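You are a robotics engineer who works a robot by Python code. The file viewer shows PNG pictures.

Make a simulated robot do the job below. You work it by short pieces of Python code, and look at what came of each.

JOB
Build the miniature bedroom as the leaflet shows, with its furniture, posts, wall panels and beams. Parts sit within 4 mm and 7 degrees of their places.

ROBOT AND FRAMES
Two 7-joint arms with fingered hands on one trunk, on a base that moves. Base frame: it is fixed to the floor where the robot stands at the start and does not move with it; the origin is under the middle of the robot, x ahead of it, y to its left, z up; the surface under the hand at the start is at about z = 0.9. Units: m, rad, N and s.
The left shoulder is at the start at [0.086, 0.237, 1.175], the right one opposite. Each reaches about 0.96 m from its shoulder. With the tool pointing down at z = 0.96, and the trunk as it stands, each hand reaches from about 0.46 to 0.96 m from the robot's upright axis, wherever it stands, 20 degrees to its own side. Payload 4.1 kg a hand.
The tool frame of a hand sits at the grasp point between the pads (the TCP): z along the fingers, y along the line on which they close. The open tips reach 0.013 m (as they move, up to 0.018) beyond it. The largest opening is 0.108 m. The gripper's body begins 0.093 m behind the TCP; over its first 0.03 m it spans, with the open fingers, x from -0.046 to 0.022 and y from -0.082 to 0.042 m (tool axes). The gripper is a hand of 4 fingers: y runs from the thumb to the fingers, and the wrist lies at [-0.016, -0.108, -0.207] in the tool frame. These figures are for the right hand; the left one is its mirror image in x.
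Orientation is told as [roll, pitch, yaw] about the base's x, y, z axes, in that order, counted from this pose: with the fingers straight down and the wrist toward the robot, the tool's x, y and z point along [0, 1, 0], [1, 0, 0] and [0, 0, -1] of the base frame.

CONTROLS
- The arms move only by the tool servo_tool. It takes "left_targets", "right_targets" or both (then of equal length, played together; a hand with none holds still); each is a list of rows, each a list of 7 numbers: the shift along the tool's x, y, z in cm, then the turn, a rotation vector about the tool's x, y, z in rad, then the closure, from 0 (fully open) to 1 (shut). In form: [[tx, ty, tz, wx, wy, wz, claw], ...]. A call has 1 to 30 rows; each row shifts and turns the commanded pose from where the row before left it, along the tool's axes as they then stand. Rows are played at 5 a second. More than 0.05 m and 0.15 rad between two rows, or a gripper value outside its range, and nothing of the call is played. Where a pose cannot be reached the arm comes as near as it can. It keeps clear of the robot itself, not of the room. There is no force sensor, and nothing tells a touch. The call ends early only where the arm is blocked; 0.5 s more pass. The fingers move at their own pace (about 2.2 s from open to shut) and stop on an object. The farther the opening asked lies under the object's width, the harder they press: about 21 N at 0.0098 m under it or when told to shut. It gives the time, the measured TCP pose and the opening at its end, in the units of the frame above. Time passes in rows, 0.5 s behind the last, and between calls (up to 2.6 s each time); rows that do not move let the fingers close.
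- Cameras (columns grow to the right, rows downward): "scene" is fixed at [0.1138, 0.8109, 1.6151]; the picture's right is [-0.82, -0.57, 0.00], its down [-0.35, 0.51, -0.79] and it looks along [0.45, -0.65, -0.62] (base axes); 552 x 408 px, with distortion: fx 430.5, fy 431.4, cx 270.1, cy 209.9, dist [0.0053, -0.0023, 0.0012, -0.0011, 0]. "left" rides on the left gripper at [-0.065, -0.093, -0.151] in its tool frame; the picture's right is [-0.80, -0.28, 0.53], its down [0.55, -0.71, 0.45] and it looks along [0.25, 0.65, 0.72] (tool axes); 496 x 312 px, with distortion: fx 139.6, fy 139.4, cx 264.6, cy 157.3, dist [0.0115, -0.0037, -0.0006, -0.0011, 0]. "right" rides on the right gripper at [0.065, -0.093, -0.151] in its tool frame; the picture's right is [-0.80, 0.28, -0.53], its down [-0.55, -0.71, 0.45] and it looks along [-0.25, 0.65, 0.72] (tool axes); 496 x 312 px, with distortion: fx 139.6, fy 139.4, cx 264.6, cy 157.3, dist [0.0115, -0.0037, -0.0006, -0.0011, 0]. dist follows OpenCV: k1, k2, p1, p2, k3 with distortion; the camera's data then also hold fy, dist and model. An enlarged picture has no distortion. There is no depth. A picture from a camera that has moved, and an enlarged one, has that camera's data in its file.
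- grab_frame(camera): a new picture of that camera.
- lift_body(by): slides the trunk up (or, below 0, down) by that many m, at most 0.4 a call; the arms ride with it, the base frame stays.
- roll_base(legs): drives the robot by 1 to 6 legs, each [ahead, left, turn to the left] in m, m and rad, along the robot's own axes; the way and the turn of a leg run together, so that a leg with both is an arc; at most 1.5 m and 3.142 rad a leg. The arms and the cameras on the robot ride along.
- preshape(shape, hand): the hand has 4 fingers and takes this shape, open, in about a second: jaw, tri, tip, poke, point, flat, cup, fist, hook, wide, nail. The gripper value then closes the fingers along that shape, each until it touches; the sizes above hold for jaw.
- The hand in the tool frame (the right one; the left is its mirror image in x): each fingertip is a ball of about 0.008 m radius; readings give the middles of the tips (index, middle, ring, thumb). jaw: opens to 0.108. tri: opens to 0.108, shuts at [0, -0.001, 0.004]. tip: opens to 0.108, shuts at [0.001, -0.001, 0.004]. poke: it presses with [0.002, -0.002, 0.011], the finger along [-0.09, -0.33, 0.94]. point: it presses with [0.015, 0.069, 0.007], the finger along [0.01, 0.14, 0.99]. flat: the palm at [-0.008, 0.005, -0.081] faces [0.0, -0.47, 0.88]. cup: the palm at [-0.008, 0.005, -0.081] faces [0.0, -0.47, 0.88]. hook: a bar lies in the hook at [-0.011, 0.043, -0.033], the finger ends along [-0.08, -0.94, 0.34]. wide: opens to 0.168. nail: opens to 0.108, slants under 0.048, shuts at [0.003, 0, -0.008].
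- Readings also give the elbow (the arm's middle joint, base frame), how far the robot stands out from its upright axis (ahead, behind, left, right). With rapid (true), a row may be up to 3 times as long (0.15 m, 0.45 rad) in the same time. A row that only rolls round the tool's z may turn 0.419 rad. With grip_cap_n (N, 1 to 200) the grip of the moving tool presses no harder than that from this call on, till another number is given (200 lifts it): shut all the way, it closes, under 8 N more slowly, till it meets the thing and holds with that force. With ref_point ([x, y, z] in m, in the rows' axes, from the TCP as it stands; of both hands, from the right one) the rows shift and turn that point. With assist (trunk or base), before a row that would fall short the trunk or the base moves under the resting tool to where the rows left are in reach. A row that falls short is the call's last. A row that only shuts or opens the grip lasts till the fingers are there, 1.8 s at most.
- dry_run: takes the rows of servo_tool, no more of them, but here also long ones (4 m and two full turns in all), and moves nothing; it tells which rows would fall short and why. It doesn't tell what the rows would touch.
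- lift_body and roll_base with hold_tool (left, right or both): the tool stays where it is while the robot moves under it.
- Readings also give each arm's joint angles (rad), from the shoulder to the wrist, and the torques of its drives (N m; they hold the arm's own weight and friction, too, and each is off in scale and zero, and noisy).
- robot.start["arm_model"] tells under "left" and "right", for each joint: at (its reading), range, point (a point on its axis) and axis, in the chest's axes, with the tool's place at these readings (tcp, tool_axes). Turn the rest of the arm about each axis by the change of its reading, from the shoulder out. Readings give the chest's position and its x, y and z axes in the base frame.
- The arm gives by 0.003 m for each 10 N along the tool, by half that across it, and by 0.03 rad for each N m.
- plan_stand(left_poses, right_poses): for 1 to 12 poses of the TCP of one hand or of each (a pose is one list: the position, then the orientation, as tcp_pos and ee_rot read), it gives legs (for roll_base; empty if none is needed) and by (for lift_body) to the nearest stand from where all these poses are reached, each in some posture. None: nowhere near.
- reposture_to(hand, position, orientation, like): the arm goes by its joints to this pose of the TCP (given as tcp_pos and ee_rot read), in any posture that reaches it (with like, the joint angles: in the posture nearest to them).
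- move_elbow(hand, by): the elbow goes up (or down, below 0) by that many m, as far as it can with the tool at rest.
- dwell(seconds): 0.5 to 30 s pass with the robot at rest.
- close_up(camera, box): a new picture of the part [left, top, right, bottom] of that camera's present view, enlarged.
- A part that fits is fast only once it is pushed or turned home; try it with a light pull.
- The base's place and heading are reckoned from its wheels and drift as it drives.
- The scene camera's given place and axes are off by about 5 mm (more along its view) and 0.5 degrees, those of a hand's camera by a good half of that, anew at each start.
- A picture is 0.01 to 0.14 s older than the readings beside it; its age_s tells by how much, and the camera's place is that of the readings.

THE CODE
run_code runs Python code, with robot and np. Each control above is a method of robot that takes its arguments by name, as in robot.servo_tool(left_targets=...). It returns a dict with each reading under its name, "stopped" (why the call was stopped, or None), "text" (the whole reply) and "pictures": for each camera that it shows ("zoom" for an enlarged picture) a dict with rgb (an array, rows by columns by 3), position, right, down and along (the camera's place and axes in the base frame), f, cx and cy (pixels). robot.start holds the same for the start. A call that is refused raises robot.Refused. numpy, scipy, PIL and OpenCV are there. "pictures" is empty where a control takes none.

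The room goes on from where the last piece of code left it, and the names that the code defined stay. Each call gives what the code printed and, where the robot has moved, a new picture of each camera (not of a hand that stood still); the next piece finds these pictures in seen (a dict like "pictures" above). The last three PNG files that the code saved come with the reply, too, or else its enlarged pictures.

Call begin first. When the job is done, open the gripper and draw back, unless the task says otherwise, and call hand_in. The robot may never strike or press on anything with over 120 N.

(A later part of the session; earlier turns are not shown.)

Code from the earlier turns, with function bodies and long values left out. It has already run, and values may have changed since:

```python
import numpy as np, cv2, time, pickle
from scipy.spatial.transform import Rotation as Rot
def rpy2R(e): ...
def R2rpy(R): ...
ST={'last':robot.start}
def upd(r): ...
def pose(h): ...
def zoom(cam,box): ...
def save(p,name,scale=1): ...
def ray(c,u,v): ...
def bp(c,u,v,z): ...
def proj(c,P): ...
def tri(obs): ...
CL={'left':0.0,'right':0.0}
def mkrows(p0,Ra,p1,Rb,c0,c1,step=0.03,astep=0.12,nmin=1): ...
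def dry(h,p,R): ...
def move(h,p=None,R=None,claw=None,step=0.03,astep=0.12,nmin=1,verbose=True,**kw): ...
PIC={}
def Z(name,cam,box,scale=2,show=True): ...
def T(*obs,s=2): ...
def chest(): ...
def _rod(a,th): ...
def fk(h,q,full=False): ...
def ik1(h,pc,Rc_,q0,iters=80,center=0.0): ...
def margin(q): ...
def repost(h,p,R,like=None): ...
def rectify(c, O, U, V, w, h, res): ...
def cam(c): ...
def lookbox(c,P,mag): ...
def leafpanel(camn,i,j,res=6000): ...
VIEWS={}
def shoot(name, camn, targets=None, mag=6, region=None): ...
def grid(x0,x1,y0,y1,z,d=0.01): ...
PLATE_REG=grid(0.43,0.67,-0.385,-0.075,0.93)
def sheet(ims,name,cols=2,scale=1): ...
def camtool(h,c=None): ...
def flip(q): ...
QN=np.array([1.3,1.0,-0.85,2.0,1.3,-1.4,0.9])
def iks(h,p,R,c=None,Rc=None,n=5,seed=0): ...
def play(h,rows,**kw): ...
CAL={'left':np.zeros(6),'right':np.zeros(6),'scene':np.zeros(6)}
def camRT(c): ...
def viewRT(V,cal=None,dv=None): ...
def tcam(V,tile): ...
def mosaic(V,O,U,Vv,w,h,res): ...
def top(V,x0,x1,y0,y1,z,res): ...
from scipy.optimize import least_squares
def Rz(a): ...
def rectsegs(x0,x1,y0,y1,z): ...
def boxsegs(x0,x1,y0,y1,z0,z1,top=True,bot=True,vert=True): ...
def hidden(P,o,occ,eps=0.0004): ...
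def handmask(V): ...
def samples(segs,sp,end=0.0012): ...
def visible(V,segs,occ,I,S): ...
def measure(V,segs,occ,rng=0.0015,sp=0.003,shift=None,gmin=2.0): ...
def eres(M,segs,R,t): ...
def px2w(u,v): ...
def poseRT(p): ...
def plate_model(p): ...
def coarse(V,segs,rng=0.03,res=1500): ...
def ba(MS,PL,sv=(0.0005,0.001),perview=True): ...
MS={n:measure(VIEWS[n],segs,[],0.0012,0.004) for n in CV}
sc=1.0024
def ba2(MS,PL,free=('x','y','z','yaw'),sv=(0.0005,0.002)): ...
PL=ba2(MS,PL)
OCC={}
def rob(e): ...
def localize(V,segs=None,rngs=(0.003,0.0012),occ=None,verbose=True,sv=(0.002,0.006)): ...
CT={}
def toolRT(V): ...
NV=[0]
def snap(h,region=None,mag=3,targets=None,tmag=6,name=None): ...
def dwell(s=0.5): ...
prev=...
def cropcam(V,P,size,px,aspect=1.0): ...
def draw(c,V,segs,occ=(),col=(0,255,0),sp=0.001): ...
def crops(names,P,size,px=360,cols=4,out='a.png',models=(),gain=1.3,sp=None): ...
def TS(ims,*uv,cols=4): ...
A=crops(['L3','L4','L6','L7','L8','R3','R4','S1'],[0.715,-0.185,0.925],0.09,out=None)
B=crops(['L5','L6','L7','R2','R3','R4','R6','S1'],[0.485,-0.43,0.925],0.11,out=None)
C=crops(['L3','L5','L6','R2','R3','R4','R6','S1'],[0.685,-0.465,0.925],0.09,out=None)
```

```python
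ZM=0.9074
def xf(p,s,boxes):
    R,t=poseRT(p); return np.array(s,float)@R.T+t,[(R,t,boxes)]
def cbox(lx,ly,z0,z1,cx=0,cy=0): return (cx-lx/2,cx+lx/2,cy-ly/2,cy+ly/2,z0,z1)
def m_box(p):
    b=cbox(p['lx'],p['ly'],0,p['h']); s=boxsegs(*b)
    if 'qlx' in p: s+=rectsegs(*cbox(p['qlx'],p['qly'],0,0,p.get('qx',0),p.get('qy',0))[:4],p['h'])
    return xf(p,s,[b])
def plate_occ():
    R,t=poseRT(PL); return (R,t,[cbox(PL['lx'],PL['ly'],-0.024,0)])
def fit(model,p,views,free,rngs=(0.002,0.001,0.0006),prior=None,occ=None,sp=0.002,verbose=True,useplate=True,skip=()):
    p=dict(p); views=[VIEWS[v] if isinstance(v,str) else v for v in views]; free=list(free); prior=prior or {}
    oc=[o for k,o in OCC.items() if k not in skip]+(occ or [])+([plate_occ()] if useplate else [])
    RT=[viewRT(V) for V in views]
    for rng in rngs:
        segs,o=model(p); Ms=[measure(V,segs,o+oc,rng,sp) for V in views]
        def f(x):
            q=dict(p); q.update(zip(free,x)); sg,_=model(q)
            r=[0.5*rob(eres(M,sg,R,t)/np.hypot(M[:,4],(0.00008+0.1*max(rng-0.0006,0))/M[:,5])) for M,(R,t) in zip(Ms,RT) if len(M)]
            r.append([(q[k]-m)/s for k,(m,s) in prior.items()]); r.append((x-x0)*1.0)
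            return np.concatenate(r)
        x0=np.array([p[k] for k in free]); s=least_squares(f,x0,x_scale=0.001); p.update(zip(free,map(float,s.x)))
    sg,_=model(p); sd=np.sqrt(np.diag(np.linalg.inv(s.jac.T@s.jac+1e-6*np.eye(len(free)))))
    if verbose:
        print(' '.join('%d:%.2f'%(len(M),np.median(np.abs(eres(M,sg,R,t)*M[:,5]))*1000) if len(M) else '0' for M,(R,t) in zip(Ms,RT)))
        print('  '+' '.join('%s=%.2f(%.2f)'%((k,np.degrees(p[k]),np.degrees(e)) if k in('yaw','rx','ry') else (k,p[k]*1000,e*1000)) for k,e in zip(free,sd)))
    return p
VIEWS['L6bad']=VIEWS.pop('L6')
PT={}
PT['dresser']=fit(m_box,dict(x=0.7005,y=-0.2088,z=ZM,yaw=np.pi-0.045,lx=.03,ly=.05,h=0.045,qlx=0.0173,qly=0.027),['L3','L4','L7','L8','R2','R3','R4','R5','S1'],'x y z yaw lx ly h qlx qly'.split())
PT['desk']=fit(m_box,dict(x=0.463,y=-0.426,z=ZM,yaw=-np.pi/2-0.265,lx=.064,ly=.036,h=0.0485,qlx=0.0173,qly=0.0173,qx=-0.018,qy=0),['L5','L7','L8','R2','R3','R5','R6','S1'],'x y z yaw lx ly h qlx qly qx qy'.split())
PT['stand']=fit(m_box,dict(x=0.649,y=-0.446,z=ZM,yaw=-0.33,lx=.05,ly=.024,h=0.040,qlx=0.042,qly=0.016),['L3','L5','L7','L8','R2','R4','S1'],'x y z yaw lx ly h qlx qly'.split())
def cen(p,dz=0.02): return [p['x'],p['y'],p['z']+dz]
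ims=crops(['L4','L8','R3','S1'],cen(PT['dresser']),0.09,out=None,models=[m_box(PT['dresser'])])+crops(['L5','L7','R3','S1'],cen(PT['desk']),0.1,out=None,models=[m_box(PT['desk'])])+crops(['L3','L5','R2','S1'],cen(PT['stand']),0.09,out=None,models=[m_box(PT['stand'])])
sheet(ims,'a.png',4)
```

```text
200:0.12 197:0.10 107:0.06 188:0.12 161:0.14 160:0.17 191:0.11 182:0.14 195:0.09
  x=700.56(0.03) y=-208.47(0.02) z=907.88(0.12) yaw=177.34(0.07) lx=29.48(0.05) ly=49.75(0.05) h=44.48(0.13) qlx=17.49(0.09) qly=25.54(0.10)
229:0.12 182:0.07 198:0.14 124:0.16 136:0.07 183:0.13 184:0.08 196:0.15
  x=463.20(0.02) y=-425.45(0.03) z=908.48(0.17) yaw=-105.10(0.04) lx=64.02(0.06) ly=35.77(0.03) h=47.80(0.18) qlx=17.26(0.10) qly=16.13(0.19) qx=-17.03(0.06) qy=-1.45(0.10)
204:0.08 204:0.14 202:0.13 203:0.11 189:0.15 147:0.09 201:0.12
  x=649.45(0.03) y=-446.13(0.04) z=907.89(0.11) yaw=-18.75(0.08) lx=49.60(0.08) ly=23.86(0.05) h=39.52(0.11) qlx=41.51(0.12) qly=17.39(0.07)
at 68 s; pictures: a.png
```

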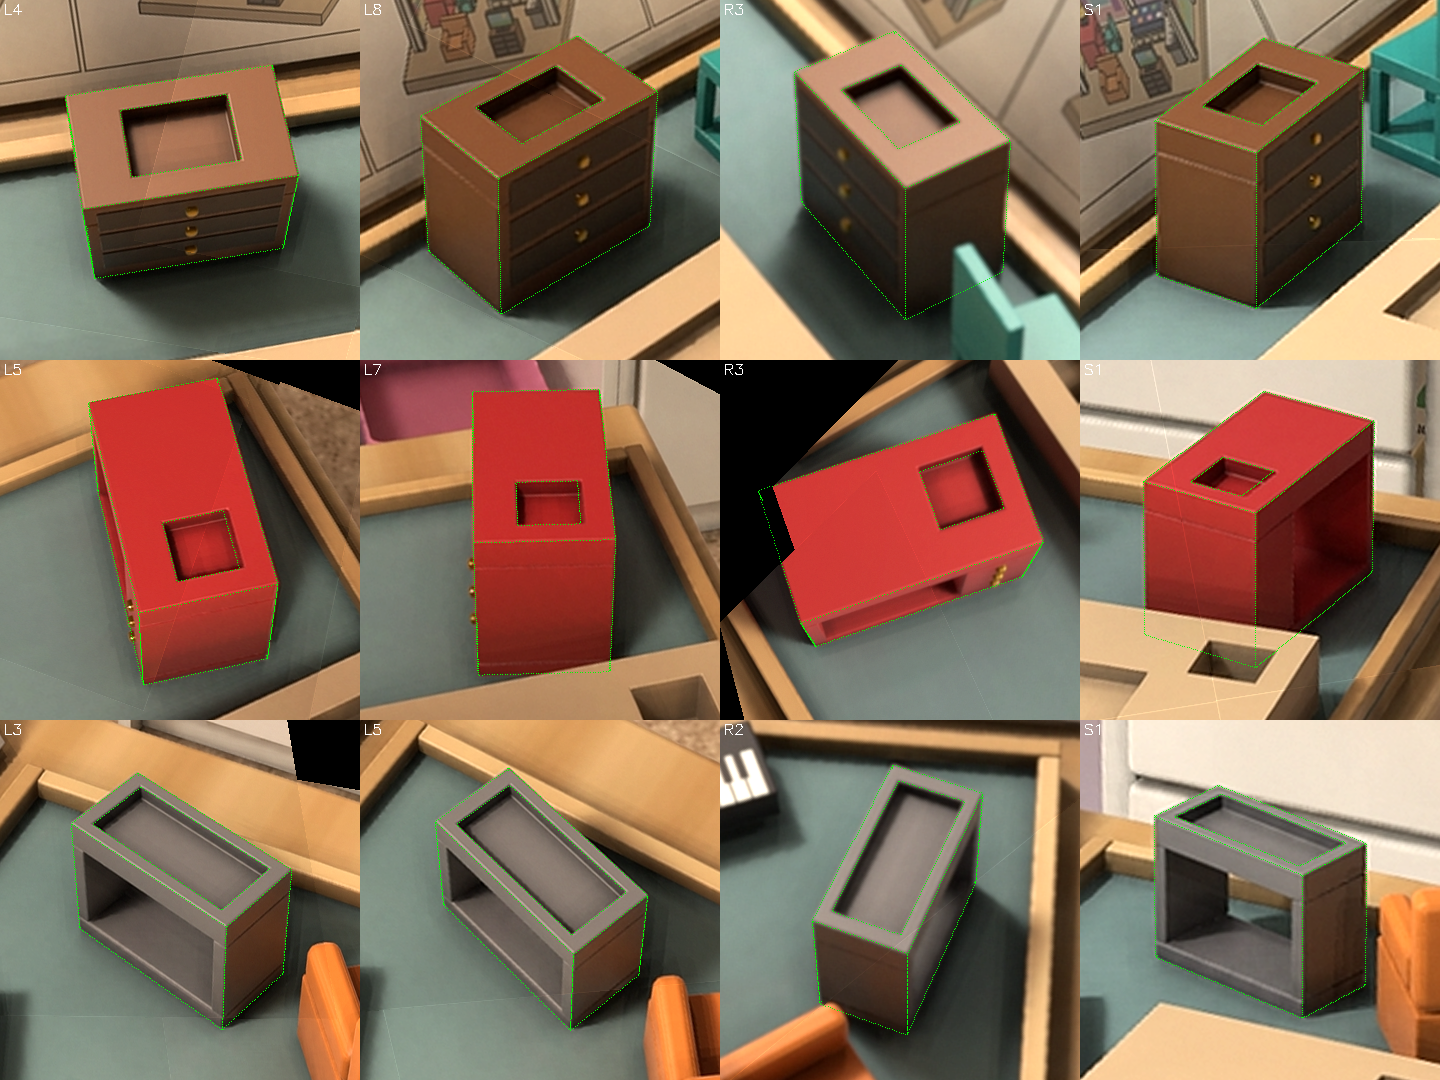

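```python
A=crops(['L3','L4','L8','R2','R3','R4','R5','S1'],[0.695,-0.275,0.93],0.08,out='a.png');
B=crops(['L3','L5','L7','R2','R3','R4','R6','S1'],[0.59,-0.425,0.93],0.09,out='b.png');
C=crops(['L3','L4','L5','R2','R3','R4','R6','S1'],[0.68,-0.365,0.915],0.09,out='c.png');
```

```text
at 68 s; pictures: a.png, b.png, c.png
```

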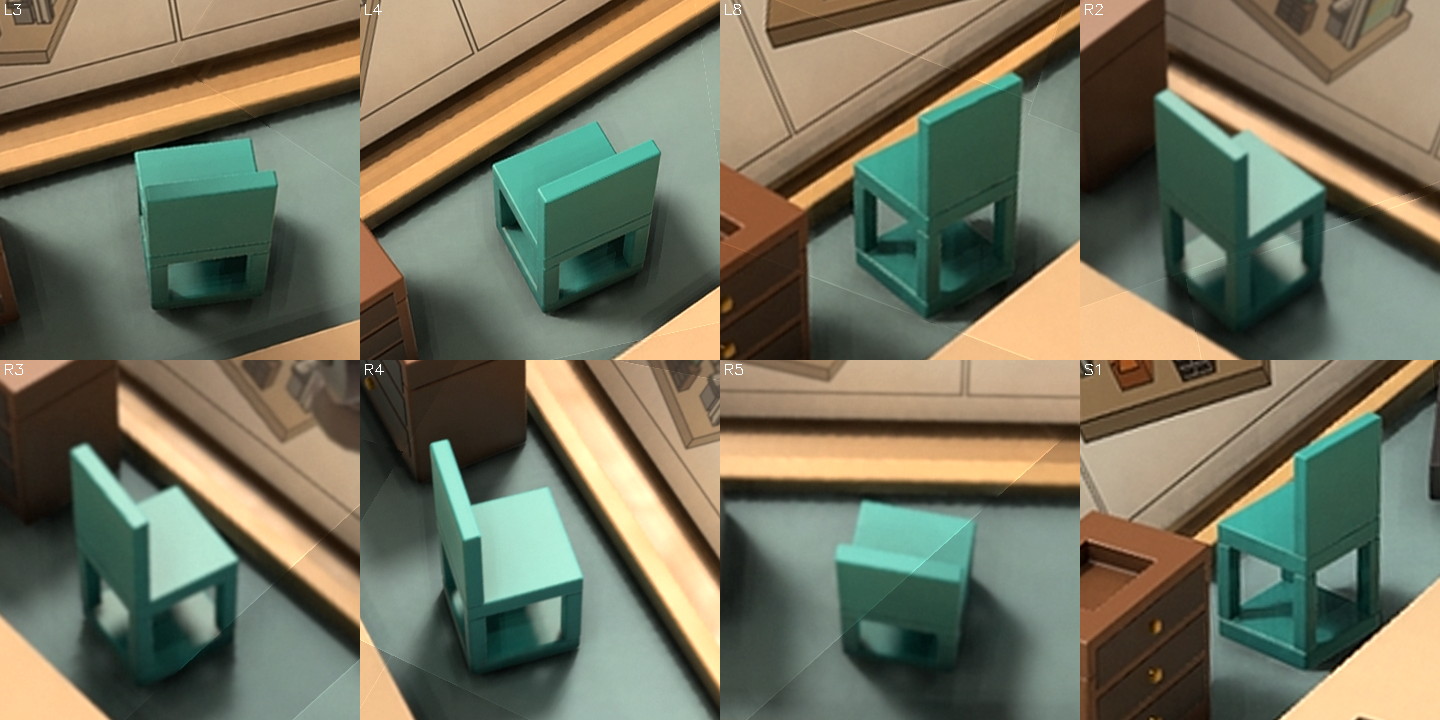

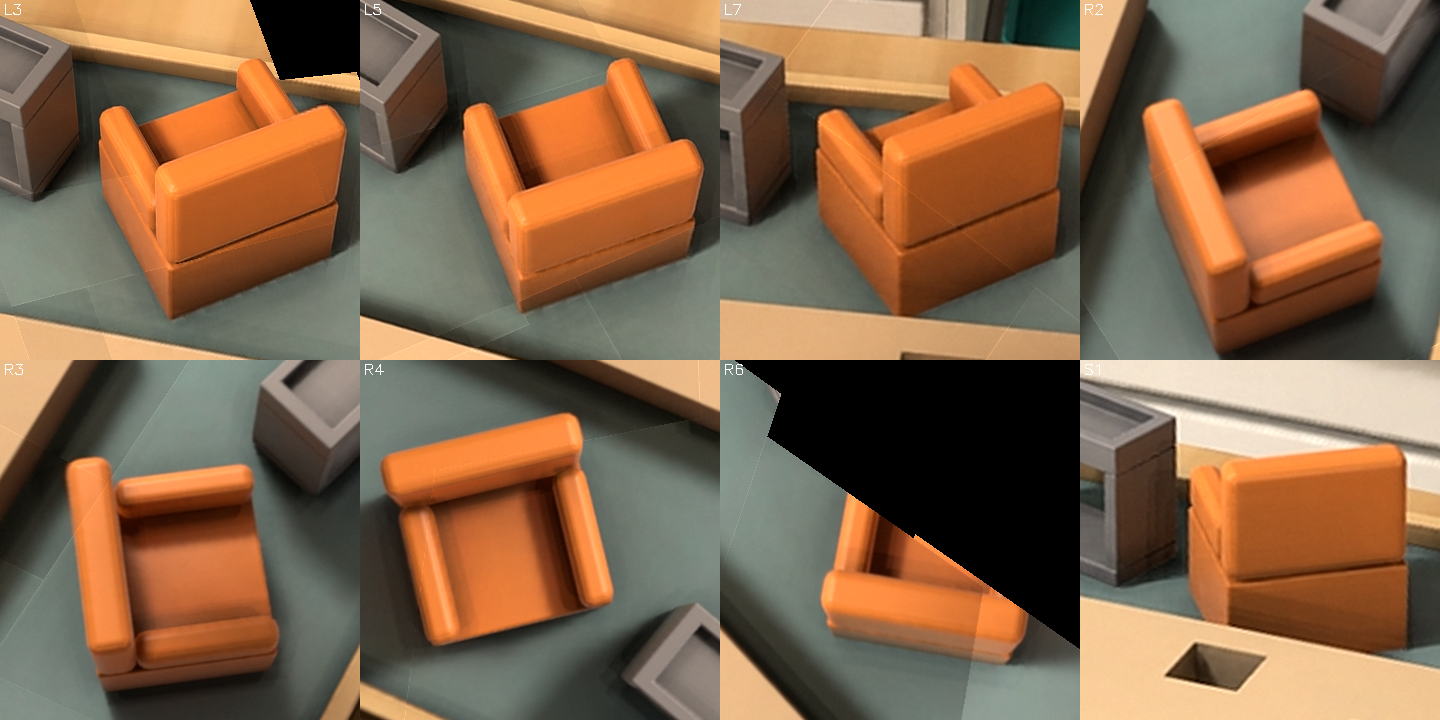

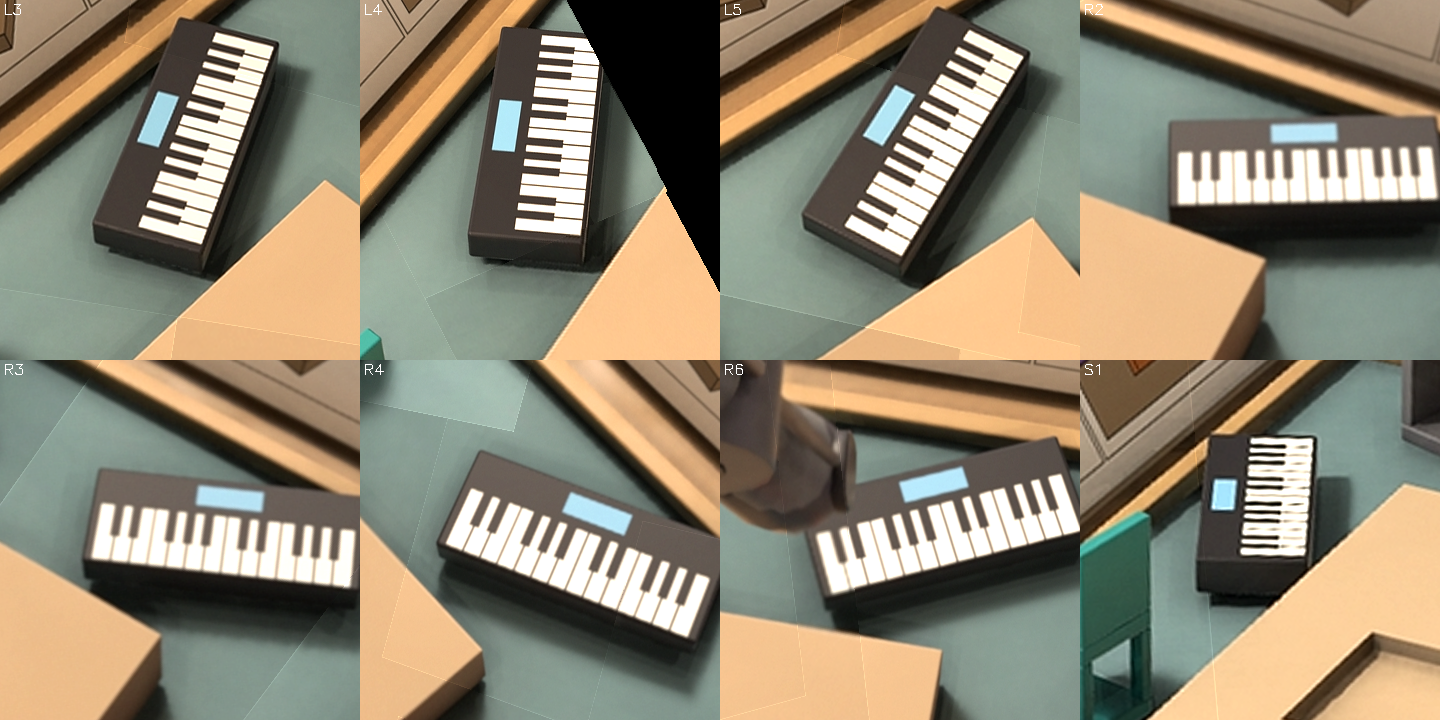

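```python
print('chair');TS(A,(148,196),(543,197),(928,121),(1155,95),(1305,460));TS(A,(277,181),(660,150),(1021,80),(138,530),(1381,419));TS(A,(135,153),(492,166),(853,164),(1218,523));TS(A,(252,139),(598,122),(237,560),(581,578));TS(A,(153,309),(547,314),(928,319),(1308,668))
print('arm');TS(B,(172,262),(520,276),(902,252),(1230,585));TS(B,(337,203),(697,220),(1060,190),(1407,563));TS(B,(172,318),(521,312),(902,316));TS(B,(170,183),(518,206),(1228,462));TS(B,(117,108),(480,105),(832,112))
print('keyb');TS(C,(93,226),(468,237),(802,213),(99,469),(482,451),(1198,560));TS(C,(206,252),(586,239),(902,266),(83,561),(438,544));TS(C,(182,18),(503,28),(941,8),(1210,436));TS(C,(93,242),(469,255),(1198,591))
A=crops(['M1','M2','M3','S1'],[0.55,0.28,0.92],0.17,out=None)+crops(['M1','M2','M3','S1'],[0.53,0.45,0.92],0.15,out=None)+crops(['M1','L8','L5','S1'],[0.45,0.04,0.925],0.08,out=None)
sheet(A,'a.png',4)
```

```text
chair
[ 0.677  -0.2619  0.9615] [0.43, 0.55, 0.19, 0.53, 0.59]
[ 0.6718 -0.2872  0.9607] [0.48, 0.09, 0.18, 0.18, 0.58]
[ 0.7012 -0.2668  0.9364] [0.12, 0.05, 0.27, 0.23]
[ 0.6956 -0.2921  0.9367] [0.13, 0.2, 0.14, 0.02]
[ 0.676  -0.2618  0.9088] [0.33, 0.26, 0.37, 0.24]
arm
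[ 0.5875 -0.3989  0.9307] [0.84, 0.67, 0.58, 0.34]
[ 0.5501 -0.4232  0.9317] [0.43, 0.5, 0.1, 0.11]
[ 0.587  -0.3966  0.9107] [0.13, 0.42, 0.36]
[ 0.5886 -0.4011  0.9627] [1.44, 1.08, 0.53]
[ 0.6079 -0.4357  0.9417] [0.25, 0.11, 0.14]
keyb
[ 0.6847 -0.3388  0.9205] [0.37, 0.54, 0.46, 0.32, 0.52, 0.49]
[ 0.6591 -0.3503  0.922 ] [0.39, 0.29, 0.5, 0.07, 0.51]
[ 0.7114 -0.4015  0.9198] [0.07, 0.45, 0.56, 0.37]
[ 0.6845 -0.3385  0.9124] [0.29, 0.15, 0.41]
at 68 s; pictures: a.png
```

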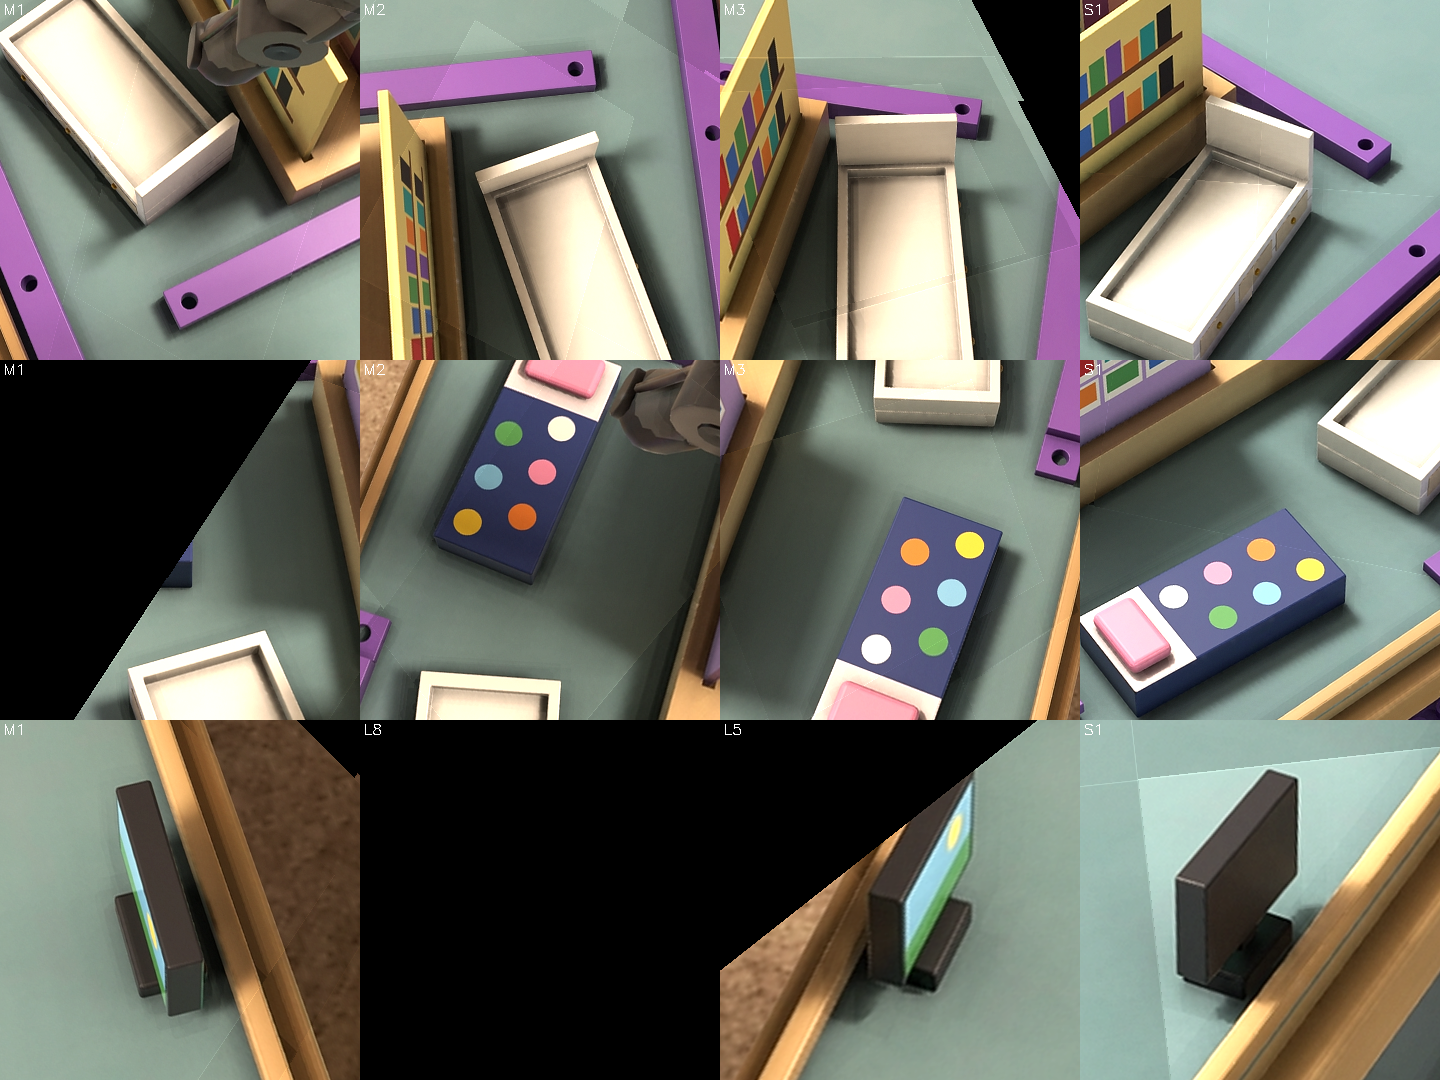

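```python
r=move('right',[0.60,-0.02,1.10],rpy2R([0,0,0.6]))
def claw(h,c,**kw):
    r=play(h,[[0,0,0,0,0,0,float(c)]],**kw); CL[h]=c; return r
FT={}; ims=[]
for sh in ('jaw','tri','tip','nail'):
    r=upd(robot.preshape(shape=sh,hand='right')); CL['right']=0; FT[sh]=[]
    for c in (0,0.3,0.5,0.7,0.85,0.95):
        r=claw('right',c); FT[sh].append((c,r['right_gripper_width'],np.array(r['right_fingertips'])))
        print(sh,c,r['right_gripper_width'],(np.array(r['right_fingertips'])*1000).round(1).tolist())
        if c in(0.5,0.85):
            z=zoom('scene',lookbox(cam('scene'),pose('right')[0]+[0,0,0.04],4.5)); ims.append(cv2.resize(z['rgb'],(368,272),interpolation=cv2.INTER_AREA))
    claw('right',0)
sheet(ims,'a.png',4)
```

```text
right at [ 0.6    -0.021   1.1008] err mm [ 0.  -1.   0.8] rot err [ 0.0055  0.0026 -0.001 ] w 0.1078 t 70.2
jaw 0 0.1078 [[8.9, 60.9, 4.0], [-10.0, 61.5, 4.2], [-28.0, 61.9, -0.1], [-6.9, -61.0, 2.4]]
jaw 0.3 0.0737 [[7.3, 45.2, 3.8], [-10.1, 46.1, 4.3], [-26.7, 46.2, -0.3], [-4.3, -43.8, 2.4]]
jaw 0.5 0.0546 [[7.5, 34.6, 3.7], [-9.8, 35.1, 4.2], [-26.1, 35.9, 0.1], [-3.1, -34.8, 3.3]]
jaw 0.7 0.0298 [[7.9, 24.0, 4.3], [-10.2, 23.3, 4.9], [-27.7, 24.2, 0.4], [-1.4, -24.7, 3.0]]
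jaw 0.85 0.017 [[7.8, 15.4, 3.2], [-10.2, 16.2, 4.1], [-26.4, 16.3, 0.5], [0.4, -13.6, 1.7]]
jaw 0.95 0.0025 [[7.6, 10.1, 5.6], [-9.6, 9.9, 5.1], [-26.4, 10.4, -0.6], [1.0, -11.0, 3.8]]
tri 0 0.1038 [[8.7, 60.7, 3.5], [-10.1, 60.9, 4.9], [-26.7, -8.8, -59.4], [-7.0, -60.6, 1.9]]
tri 0.3 0.0763 [[9.1, 44.9, 5.1], [-9.6, 44.6, 4.1], [-28.1, -8.3, -60.4], [-5.4, -43.1, 2.3]]
tri 0.5 0.0543 [[8.6, 35.7, 5.2], [-8.7, 34.4, 3.9], [-28.1, -8.3, -60.4], [-4.2, -34.8, 2.8]]
tri 0.7 0.0327 [[9.1, 24.2, 4.2], [-8.8, 24.5, 3.2], [-28.1, -8.3, -60.4], [-1.7, -24.2, 3.0]]
tri 0.85 0.0151 [[8.8, 14.6, 4.4], [-9.4, 15.7, 3.9], [-28.1, -8.3, -60.4], [0.1, -14.6, 3.2]]
tri 0.95 0.0069 [[9.1, 9.3, 3.5], [-9.1, 9.6, 3.2], [-28.1, -8.3, -60.4], [0.4, -10.8, 2.8]]
tip 0 0.1039 [[-0.2, 60.1, 3.6], [-9.1, -4.2, -50.9], [-28.1, -8.3, -60.4], [-7.0, -61.1, 1.8]]
tip 0.3 0.0752 [[-0.1, 45.0, 4.2], [-9.1, -4.2, -50.9], [-26.9, -7.4, -58.7], [-4.7, -45.0, 3.1]]
tip 0.5 0.0541 [[0.0, 33.9, 4.2], [-9.1, -4.2, -50.9], [-26.5, -8.4, -59.9], [-3.4, -35.1, 3.1]]
tip 0.7 0.0314 [[-0.3, 22.6, 4.1], [-9.1, -4.2, -50.9], [-26.5, -8.4, -59.9], [-1.7, -24.4, 3.0]]
tip 0.85 0.0134 [[0.3, 14.9, 4.6], [-10.4, -4.0, -51.7], [-26.5, -8.4, -59.9], [0.0, -16.0, 4.5]]
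tip 0.95 0.0044 [[1.0, 8.3, 3.9], [-10.4, -4.0, -51.7], [-26.5, -8.4, -59.9], [1.0, -9.4, 3.5]]
nail 0 0.1022 [[0.3, 60.3, 3.5], [-10.4, -4.0, -51.7], [-26.5, -8.4, -59.9], [-7.0, -61.0, 2.2]]
nail 0.3 0.0779 [[-0.5, 44.8, 4.0], [-10.4, -4.0, -51.7], [-26.5, -8.4, -59.9], [-5.0, -45.9, 3.6]]
nail 0.5 0.0544 [[-0.6, 31.0, -5.9], [-9.8, -3.6, -52.3], [-26.8, -8.2, -61.4], [-1.7, -33.1, -5.5]]
nail 0.7 0.0292 [[1.7, 18.8, -9.0], [-8.9, -3.8, -52.0], [-26.8, -8.2, -61.4], [1.0, -21.8, -9.7]]
nail 0.85 0.0156 [[2.0, 13.5, -7.9], [-8.9, -3.8, -52.0], [-26.8, -8.2, -61.4], [1.7, -14.8, -9.3]]
nail 0.95 0.0052 [[2.1, 11.1, -6.4], [-8.7, -2.8, -50.8], [-27.3, -7.2, -60.2], [2.2, -11.2, -9.5]]
at 118 s; pictures: scene, right, a.png
```

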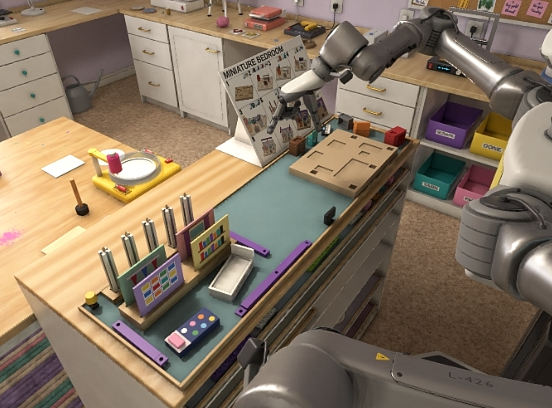

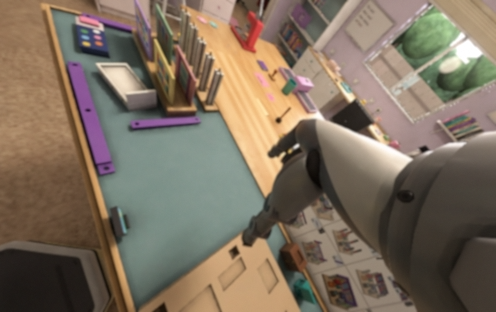

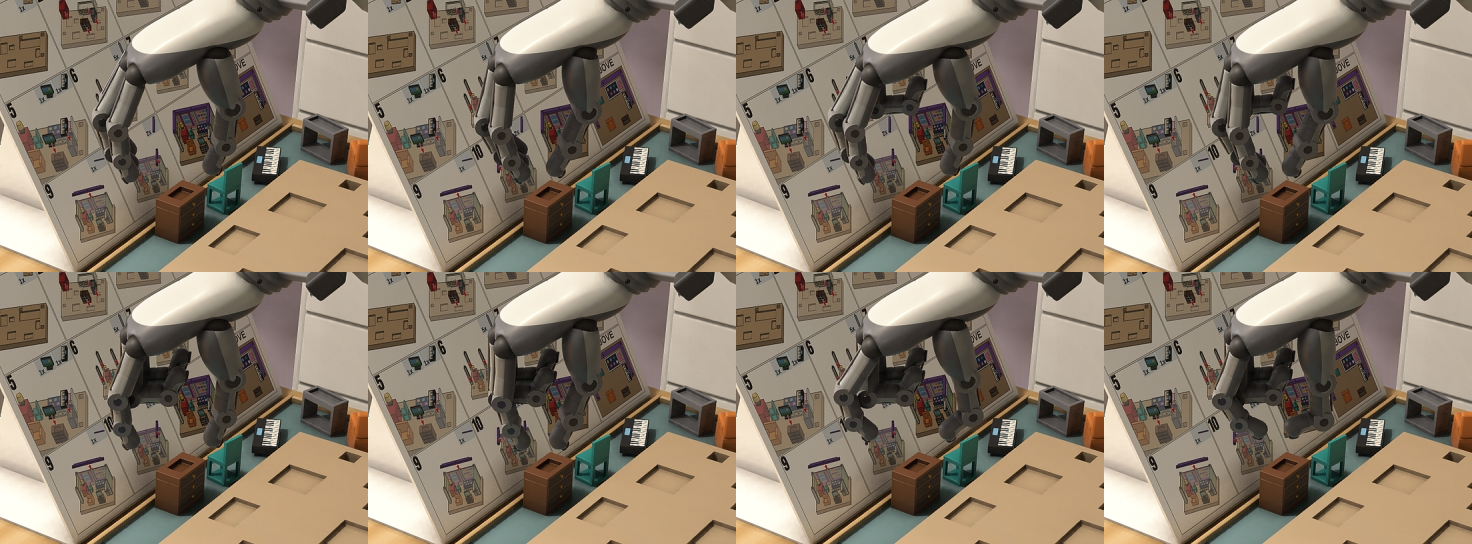

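```python
def yawscan(h,p,dz=0,base=(0,0,0),q0=None,lim=0.08):
    c=np.array([base[0],base[1],1.172+dz]); Rc=Rz(base[2]); out={}
    pc=Rc.T@(np.array(p)-c)
    y0=0.3 if h=='right' else -0.3
    qs,e,_=ik1(h,pc,Rc.T@rpy2R([0,0,y0]),QN if q0 is None else q0,60,0.3); lims=[]
    if e>1e-3: return None
    for sg in(-1,1):
        q=qs; last=y0
        for k in range(1,24):
            y=y0+sg*k*0.175; q,e,_=ik1(h,pc,Rc.T@rpy2R([0,0,y]),q,25,0.3)
            if e>1e-3 or margin(q)<lim: break
            last=y
        lims.append(int(np.degrees(last)))
    return lims
t=time.time()
for n,p in dict(dresser=[0.70,-0.208,0.945],dresT=[0.624,-0.189,0.965],desk=[0.463,-0.425,0.95],bedT=[0.498,-0.177,0.945],mid=[0.58,0.03,0.92]).items():
    for h in('right','left'):
        print(n,h,[yawscan(h,p,dz) for dz in(-0.1,0,0.12,0.24)])
print(time.time()-t)
```

```text
dresser right [[-133, 137], [-123, 147], [-113, 137], [-123, 107]]
dresser left [[-97, 42], [-97, 42], [-87, 32], [-57, 2]]
dresT right [[-113, 167], [-93, 227], [-83, 227], [-93, 217]]
dresT left [[-137, 73], [-137, 73], [-127, 63], [-107, 42]]
desk right [[17, 217], [7, 217], [-93, 227], [-73, 247]]
desk left [[-117, -7], [-107, -17], None, None]
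bedT right [None, None, [-52, 247], [-83, 247]]
bedT left [[-197, 93], [-247, 83], [-247, 52], [-177, 73]]
mid right [[-103, 197], [-93, 237], [-63, 237], [-73, 177]]
mid left [[-237, 103], [-247, 63], [-237, 63], [-227, 83]]
11.600429058074951
at 118 s; pictures: none, as the robot has not moved
```

```python
r=move('right',[0.60,-0.05,1.2],rpy2R([0,0,0.0]))
r=move('left',[0.45,0.62,1.16],rpy2R([0,0,0.3]))
R=rpy2R([0,0,-0.3]); p=[0.62,0.35,1.14]
o=iks('left',p,R); print(o[:3])
repost('left',p,R,[1.1,1.3,-0.7,2.0,1.45,-1.4,0.6])
r=move('left',[0.70,0.24,1.10],rpy2R([0,0,-0.45])); dwell()
ims=[]
for sh,c in (('tri',0.45),('tri',0.75),('tip',0.75),('nail',0.75)):
    upd(robot.preshape(shape=sh,hand='right')); CL['right']=0; claw('right',c)
    p,R=pose('right')
    V=snap('left',[p+R@[0,y,z] for y in(-.07,-0.035,0,0.035,.07) for z in(-.1,-.07,-.04,-0.01,.02)],2.5)
    im=mosaic(V,p+R@[0,0.08,-0.11],-R[:,1],R[:,2],0.16,0.13,4000)
    for y in range(-80,81,10):
        for z in range(-110,21,10): cv2.circle(im,(int((80-y)*4),int((z+110)*4)),2 if y==0 or z==0 else 1,(0,255,0),-1)
    ims.append(im); claw('right',0)
sheet(ims,'a.png',2)
```

```text
right at [ 0.5993 -0.0512  1.1998] err mm [-0.7 -1.2 -0.2] rot err [ 0.004  0.002 -0.003] w 0.1057 t 119.3
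left at [0.4483 0.6192 1.1627] err mm [-1.7 -0.8  2.7] rot err [-0.0019 -0.0006 -0.001 ] w 0.1077 t 122.3
[(0.48, array([ 1.1931,  1.4913, -0.7935,  2.0319,  1.4981, -1.243 ,  0.5905]), array([0.2479, 0.5797, 1.2453])), (0.47, array([ 1.4958,  1.5701, -1.1942,  2.0425,  1.557 , -1.0837,  0.5982]), array([0.2318, 0.5752, 1.2929])), (0.05, array([ 1.2177,  1.4574, -0.7966,  1.6183, -1.5272,  1.261 , -2.9547]), array([0.26  , 0.5742, 1.2439]))]
repost None [0.6212 0.3508 1.1405] [1.058, 1.429, -0.585, 2.044, 1.459, -1.354, 0.586] [0.2581, 0.5804, 1.2135] 124.3
left at [0.6983 0.2394 1.0999] err mm [-1.7 -0.6 -0.1] rot err [ 0.0005 -0.0013 -0.003 ] w 0.1077 t 125.9
at 146 s; pictures: scene, right, left, a.png
```

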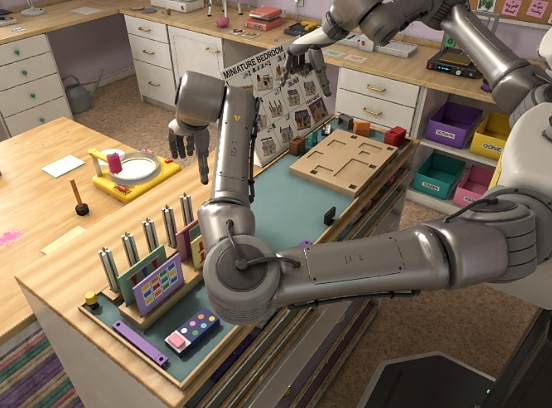

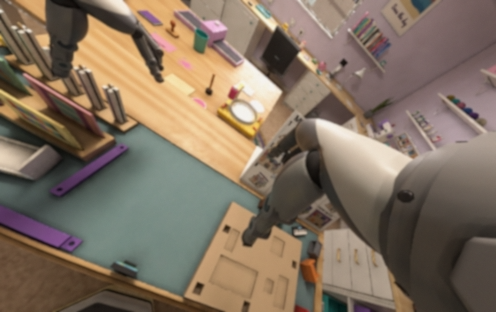

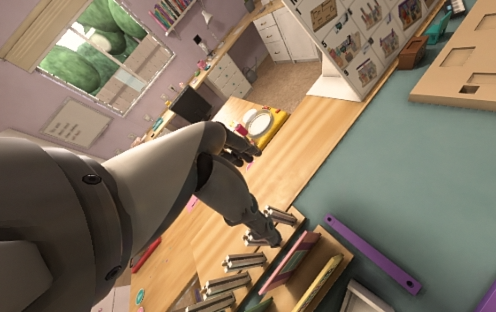

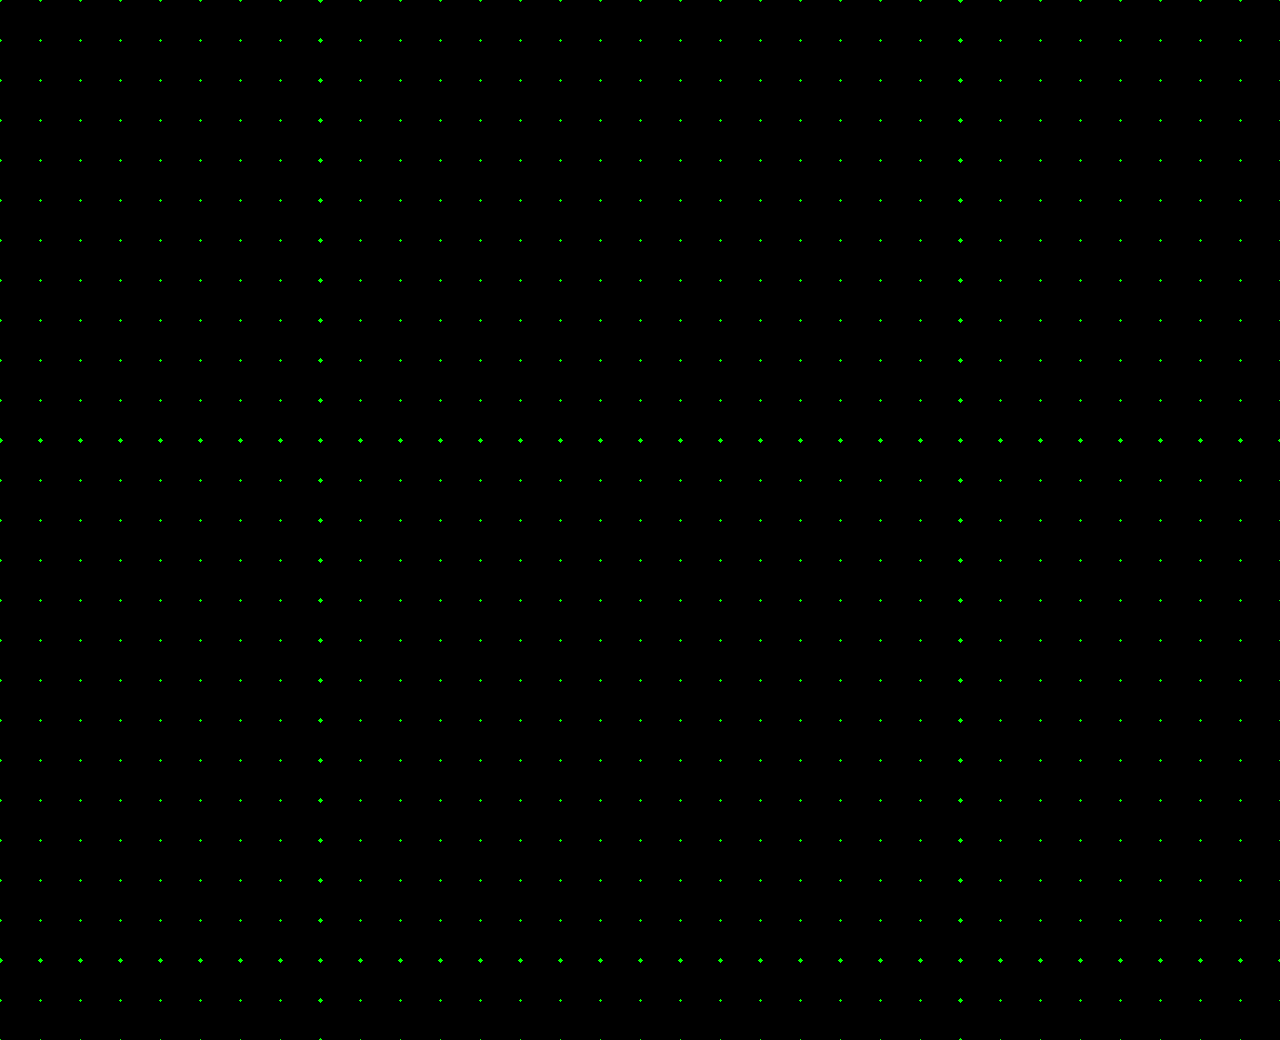

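```python
def vcam(h,p,R):
    Rc,tc=CT[h]; Rw=R@Rc; return dict(position=np.array(p)+R@tc,right=Rw[:,0],down=Rw[:,1],along=Rw[:,2],f=139.6,cx=264.6,cy=157.3)
c=vcam('left',[0.68,0.16,1.07],rpy2R([0,0,-1.0])); print(c['position'],proj(c,[[0.6,-0.08,1.12],[0.6,-0.08,1.22],[0.53,-0.08,1.22]]))
r=move('right',[0.60,-0.08,1.12],rpy2R([0,0,0.0]))
r=move('left',[0.68,0.16,1.07],rpy2R([0,0,-1.0])); dwell()
ims=[]
for sh,c in (('tri',0.45),('tri',0.75),('tip',0.75),('nail',0.75)):
    upd(robot.preshape(shape=sh,hand='right')); CL['right']=0; claw('right',c)
    p,R=pose('right')
    V=snap('left',[p+R@[0,y,z] for y in(-.07,-0.035,0,0.035,.07) for z in(-.1,-.07,-.04,-0.01,.02)],3)
    im=mosaic(V,p+R@[0,0.08,-0.11],-R[:,1],R[:,2],0.16,0.13,3500)
    for y in range(-80,81,10):
        for z in range(-110,21,10): cv2.circle(im,(int((80-y)*3.5),int((z+110)*3.5)),2 if y==0 or z==0 else 1,(0,255,0),-1)
    ims.append(im); claw('right',0)
sheet(ims,'a.png',2)
```

```text
[0.5748 0.203  1.2213] [[ 324.6918   16.9859]
 [ 301.0507 -107.0095]
 [ 403.6017 -227.6442]]
right at [ 0.6014 -0.0795  1.1218] err mm [1.4 0.5 1.8] rot err [-0.004 -0.003 -0.002] w 0.1039 t 147.4
left at [0.6798 0.1597 1.0703] err mm [-0.2 -0.3  0.3] rot err [-0.003   0.0064  0.003 ] w 0.1077 t 148.8
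at 168 s; pictures: scene, right, left, a.png
```

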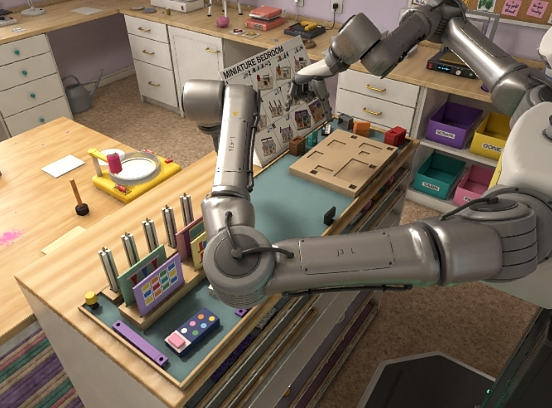

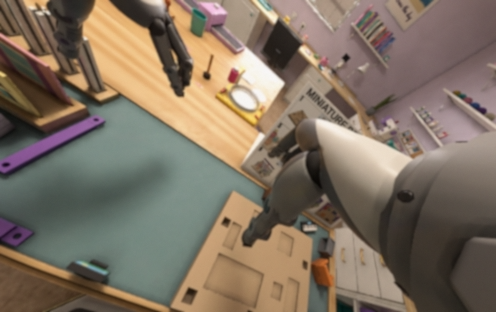

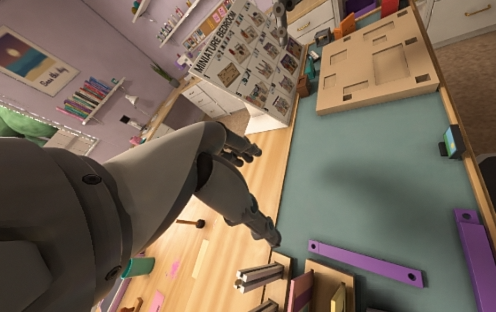

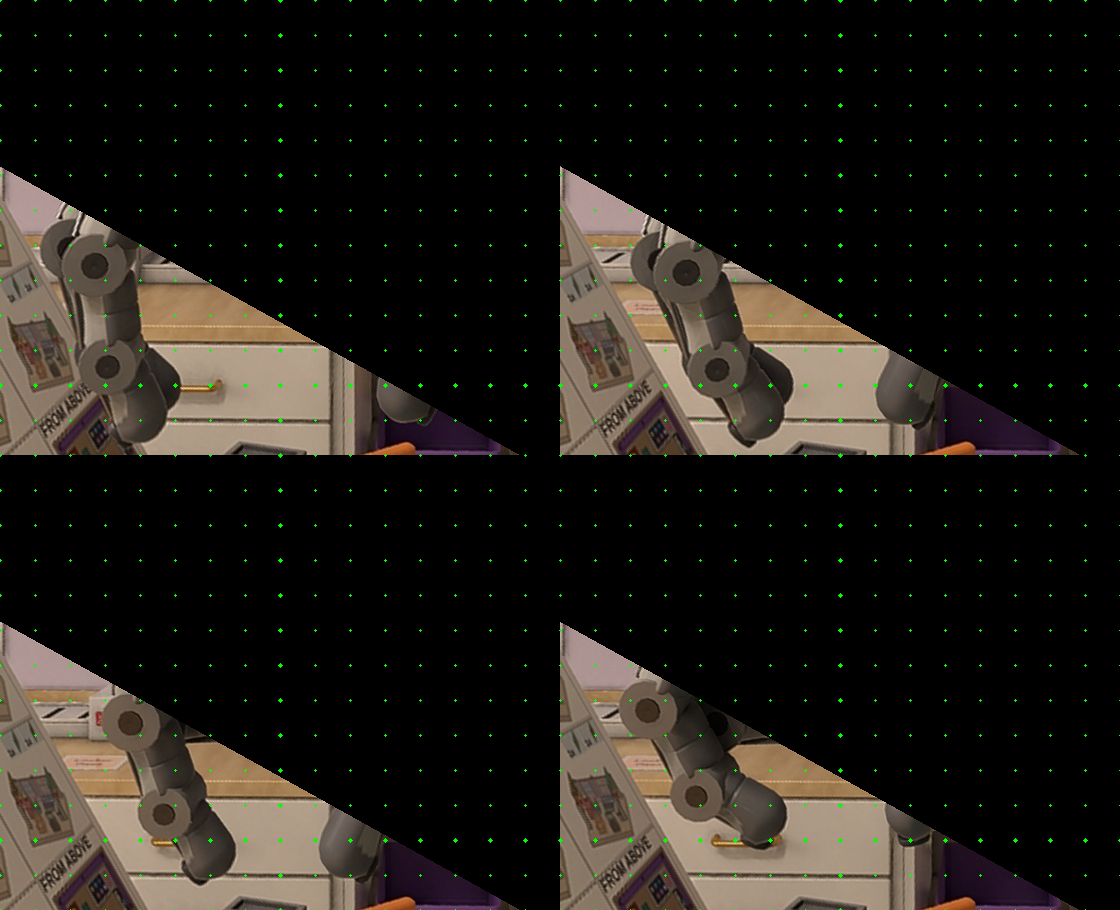

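```python
for h in CT: CT[h]=(CT[h][0],np.array([-0.065 if h=='left' else 0.065,-0.093,-0.151]))
_hidden0=hidden
def hidden(P,o,occ,eps=0.0004):
    hid=_hidden0(P,o,[x for x in occ if not isinstance(x[0],str)],eps)
    for x in occ:
        if isinstance(x[0],str):
            C,r=x[1],x[2]; d=o-P; L=np.linalg.norm(d,axis=1); d=d/L[:,None]
            W=C[None]-P[:,None]; s=np.clip((W*d[:,None]).sum(2),0,L[:,None]-0.03)
            hid|=(np.linalg.norm(W-s[...,None]*d[:,None],axis=2)<r[None]).any(1)
    return hid
def handocc(h,RT=None):
    tips=np.array(ST['last'][h+'_fingertips']); 
    if RT is None: p,R=pose(h)
    else: R,p=RT
    C=[];r=[]
    for k,t in enumerate(tips):
        if t[2]<-0.03: ch=[(t,0.010),(t+[0,0.02,0],0.011),(np.array([t[0],0.04,-0.06]),0.012)]
        elif k<3: ch=[(t,0.0095),(t+[0,0.011,-0.013],0.0105),(np.array([t[0],0.5*t[1]+0.031,-0.038]),0.012),(np.array([t[0],0.035,-0.09]),0.014)]
        else: ch=[(t,0.0105),(t+[0,-0.008,-0.016],0.012),(np.array([t[0],0.5*t[1]-0.026,-0.04]),0.017),(np.array([t[0],-0.035,-0.09]),0.026)]
        for (a,ra),(b,rb) in zip(ch[:-1],ch[1:]):
            for s in np.linspace(0,1,6): C.append(a+(b-a)*s); r.append(ra+(rb-ra)*s)
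    return ('sph',np.array(C)@R.T+p,np.array(r))
BODY={'left':[np.array([(0,130),(45,138),(105,152),(195,117),(226,117),(250,150),(245,190),(195,197),(140,245),(110,312),(0,312)])],
 'right':[np.array([(496,135),(420,153),(325,115),(298,115),(275,150),(280,185),(325,195),(385,255),(425,312),(496,312)])]}
def rel(h,d=(0,0,0),w=(0,0,0),about=None,step=0.02,astep=0.1,nmin=1,**kw):
    p,R=pose(h); dR=Rot.from_rotvec(np.array(w,float)).as_matrix(); a=p if about is None else np.array(about)
    p1=a+dR@(p-a)+np.array(d,float)
    return play(h,mkrows(p,R,p1,dR@R,CL[h],CL[h],step,astep,nmin),**kw)
def shape(h,s):
    upd(robot.preshape(shape=s,hand=h)); CL[h]=0.0
def opento(h,w,**kw):
    r=claw(h,float(np.clip(1-w/0.1075,0,1)),**kw); return r
def lift(by):
    r=upd(robot.lift_body(by=by)); print('lift',r['stopped'],r['chest position'],r['left_tcp_pos'],r['right_tcp_pos']); return r
def Y(deg,roll=0,pitch=0): return rpy2R([roll,pitch,np.radians(deg)])
def go(h,p,R,step=0.04,astep=0.14,check=True,**kw):
    p0,Ra=pose(h); rows=mkrows(p0,Ra,np.array(p,float),R,CL[h],CL[h],step,astep)
    if check:
        d=dry(h,p,R).split('\n')[0]
        if not d.startswith('every'): raise RuntimeError(d)
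    r=move(h,p,R,step=step,astep=astep,**kw)
    if ST['bad']: raise RuntimeError('move fell short')
    print('   q',r[h+'_joint angles']); return r
lift(0.12)
shape('right','tri')
for k,v in dict(dresser=dict(lx=.0298,ly=.0499,qlx=.0174,qly=.0254),desk=dict(lx=.064,ly=.0359,qlx=.0174,qly=.0174,qy=-0.002,qx=-0.017),stand=dict(lx=.0498,ly=.0239,qlx=.0414,qly=.0174)).items(): PT[k].update(v)
d=PT['desk']
go('right',[0.52,-0.35,1.12],Y(0))
go('right',[d['x'],d['y'],1.02],Y(np.degrees(d['yaw'])+90))
opento('right',0.052)
```

```text
lift None [0.0057, 0.0011, 1.2859] [0.6795, 0.1586, 1.1874] [0.6026, -0.0785, 1.2405]
right at [ 0.5175 -0.3534  1.1205] err mm [-2.5 -3.4  0.5] rot err [0.002 0.002 0.002] w 0.1045 t 173.9
   q [1.197, 1.754, -1.349, 2.499, 0.923, -0.988, 1.309]
right at [ 0.4641 -0.4235  1.02  ] err mm [0.8959 1.9483 0.    ] rot err [0.0061 0.0035 0.0035] w 0.1045 t 175.4
   q [1.028, 1.84, -1.663, 2.487, 0.4, -0.892, 1.73]
at 177 s; pictures: scene, right, left
```

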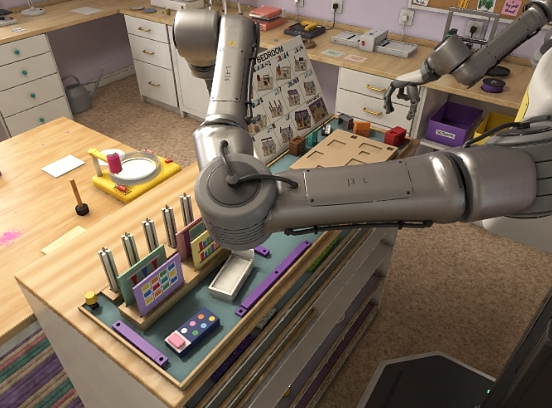

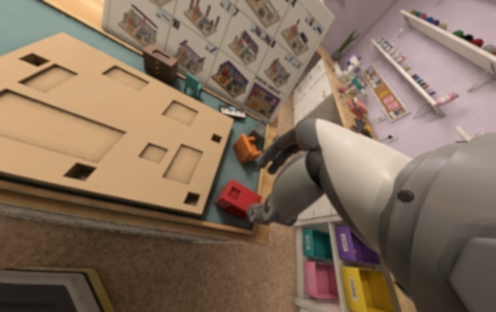

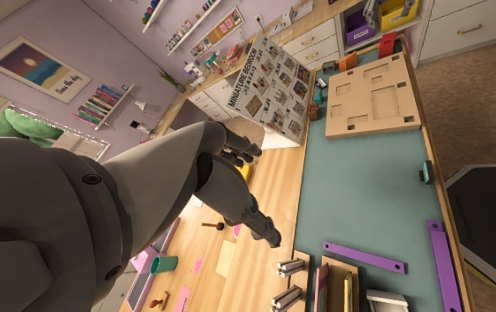

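```python
go('left',[0.60,0.45,1.2],Y(-10))
PARK_L=([0.22,0.82,1.08],Y(55))
o=iks('left',*PARK_L); print(o[:4])
o=iks('left',[0.45,0.70,1.17],Y(25)); print(o[:4])
```

```text
left at [0.5974 0.4512 1.2007] err mm [-2.6  1.2  0.7] rot err [-0.0023 -0.0016  0.0005] w 0.1077 t 179.9
   q [0.742, 1.641, -0.524, 2.035, 1.457, -1.1, 0.529]
[(0.51, array([-0.5865,  0.9421,  1.0144,  1.9081,  0.8527, -1.4955,  0.5168]), array([-0.091 ,  0.5516,  1.1254])), (0.19, array([ 0.7799,  2.3729, -1.8758,  1.9094,  0.7697, -0.1571,  1.6019]), array([-0.0348,  0.5401,  1.4984])), (0.16, array([-0.8774,  1.0952,  1.1226,  1.5491, -1.9902,  1.2123, -2.8384]), array([-0.1307,  0.5666,  1.2207])), (0.13, array([ 1.3703,  2.4316, -2.0421,  1.5453, -1.3652,  0.5089, -2.8308]), array([-0.0901,  0.5511,  1.4257]))]
[(0.62, array([-0.3748,  1.4211,  0.6577,  1.8927,  1.2053, -1.3417,  0.5591]), array([0.0285, 0.6195, 1.2527])), (0.41, array([ 1.2742,  2.1517, -1.5399,  1.9583,  1.4509, -0.7348,  0.6904]), array([0.0162, 0.5871, 1.4362])), (0.36, array([ 0.6016,  2.2043, -1.0299,  1.9476,  1.5807, -0.535 ,  0.7055]), array([0.0368, 0.5646, 1.4887])), (0.05, array([-0.549 ,  1.5518,  0.7531,  1.4791, -1.6861,  1.1695, -2.9476]), array([0.024 , 0.6203, 1.308 ]))]
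at 180 s; pictures: scene, left
```

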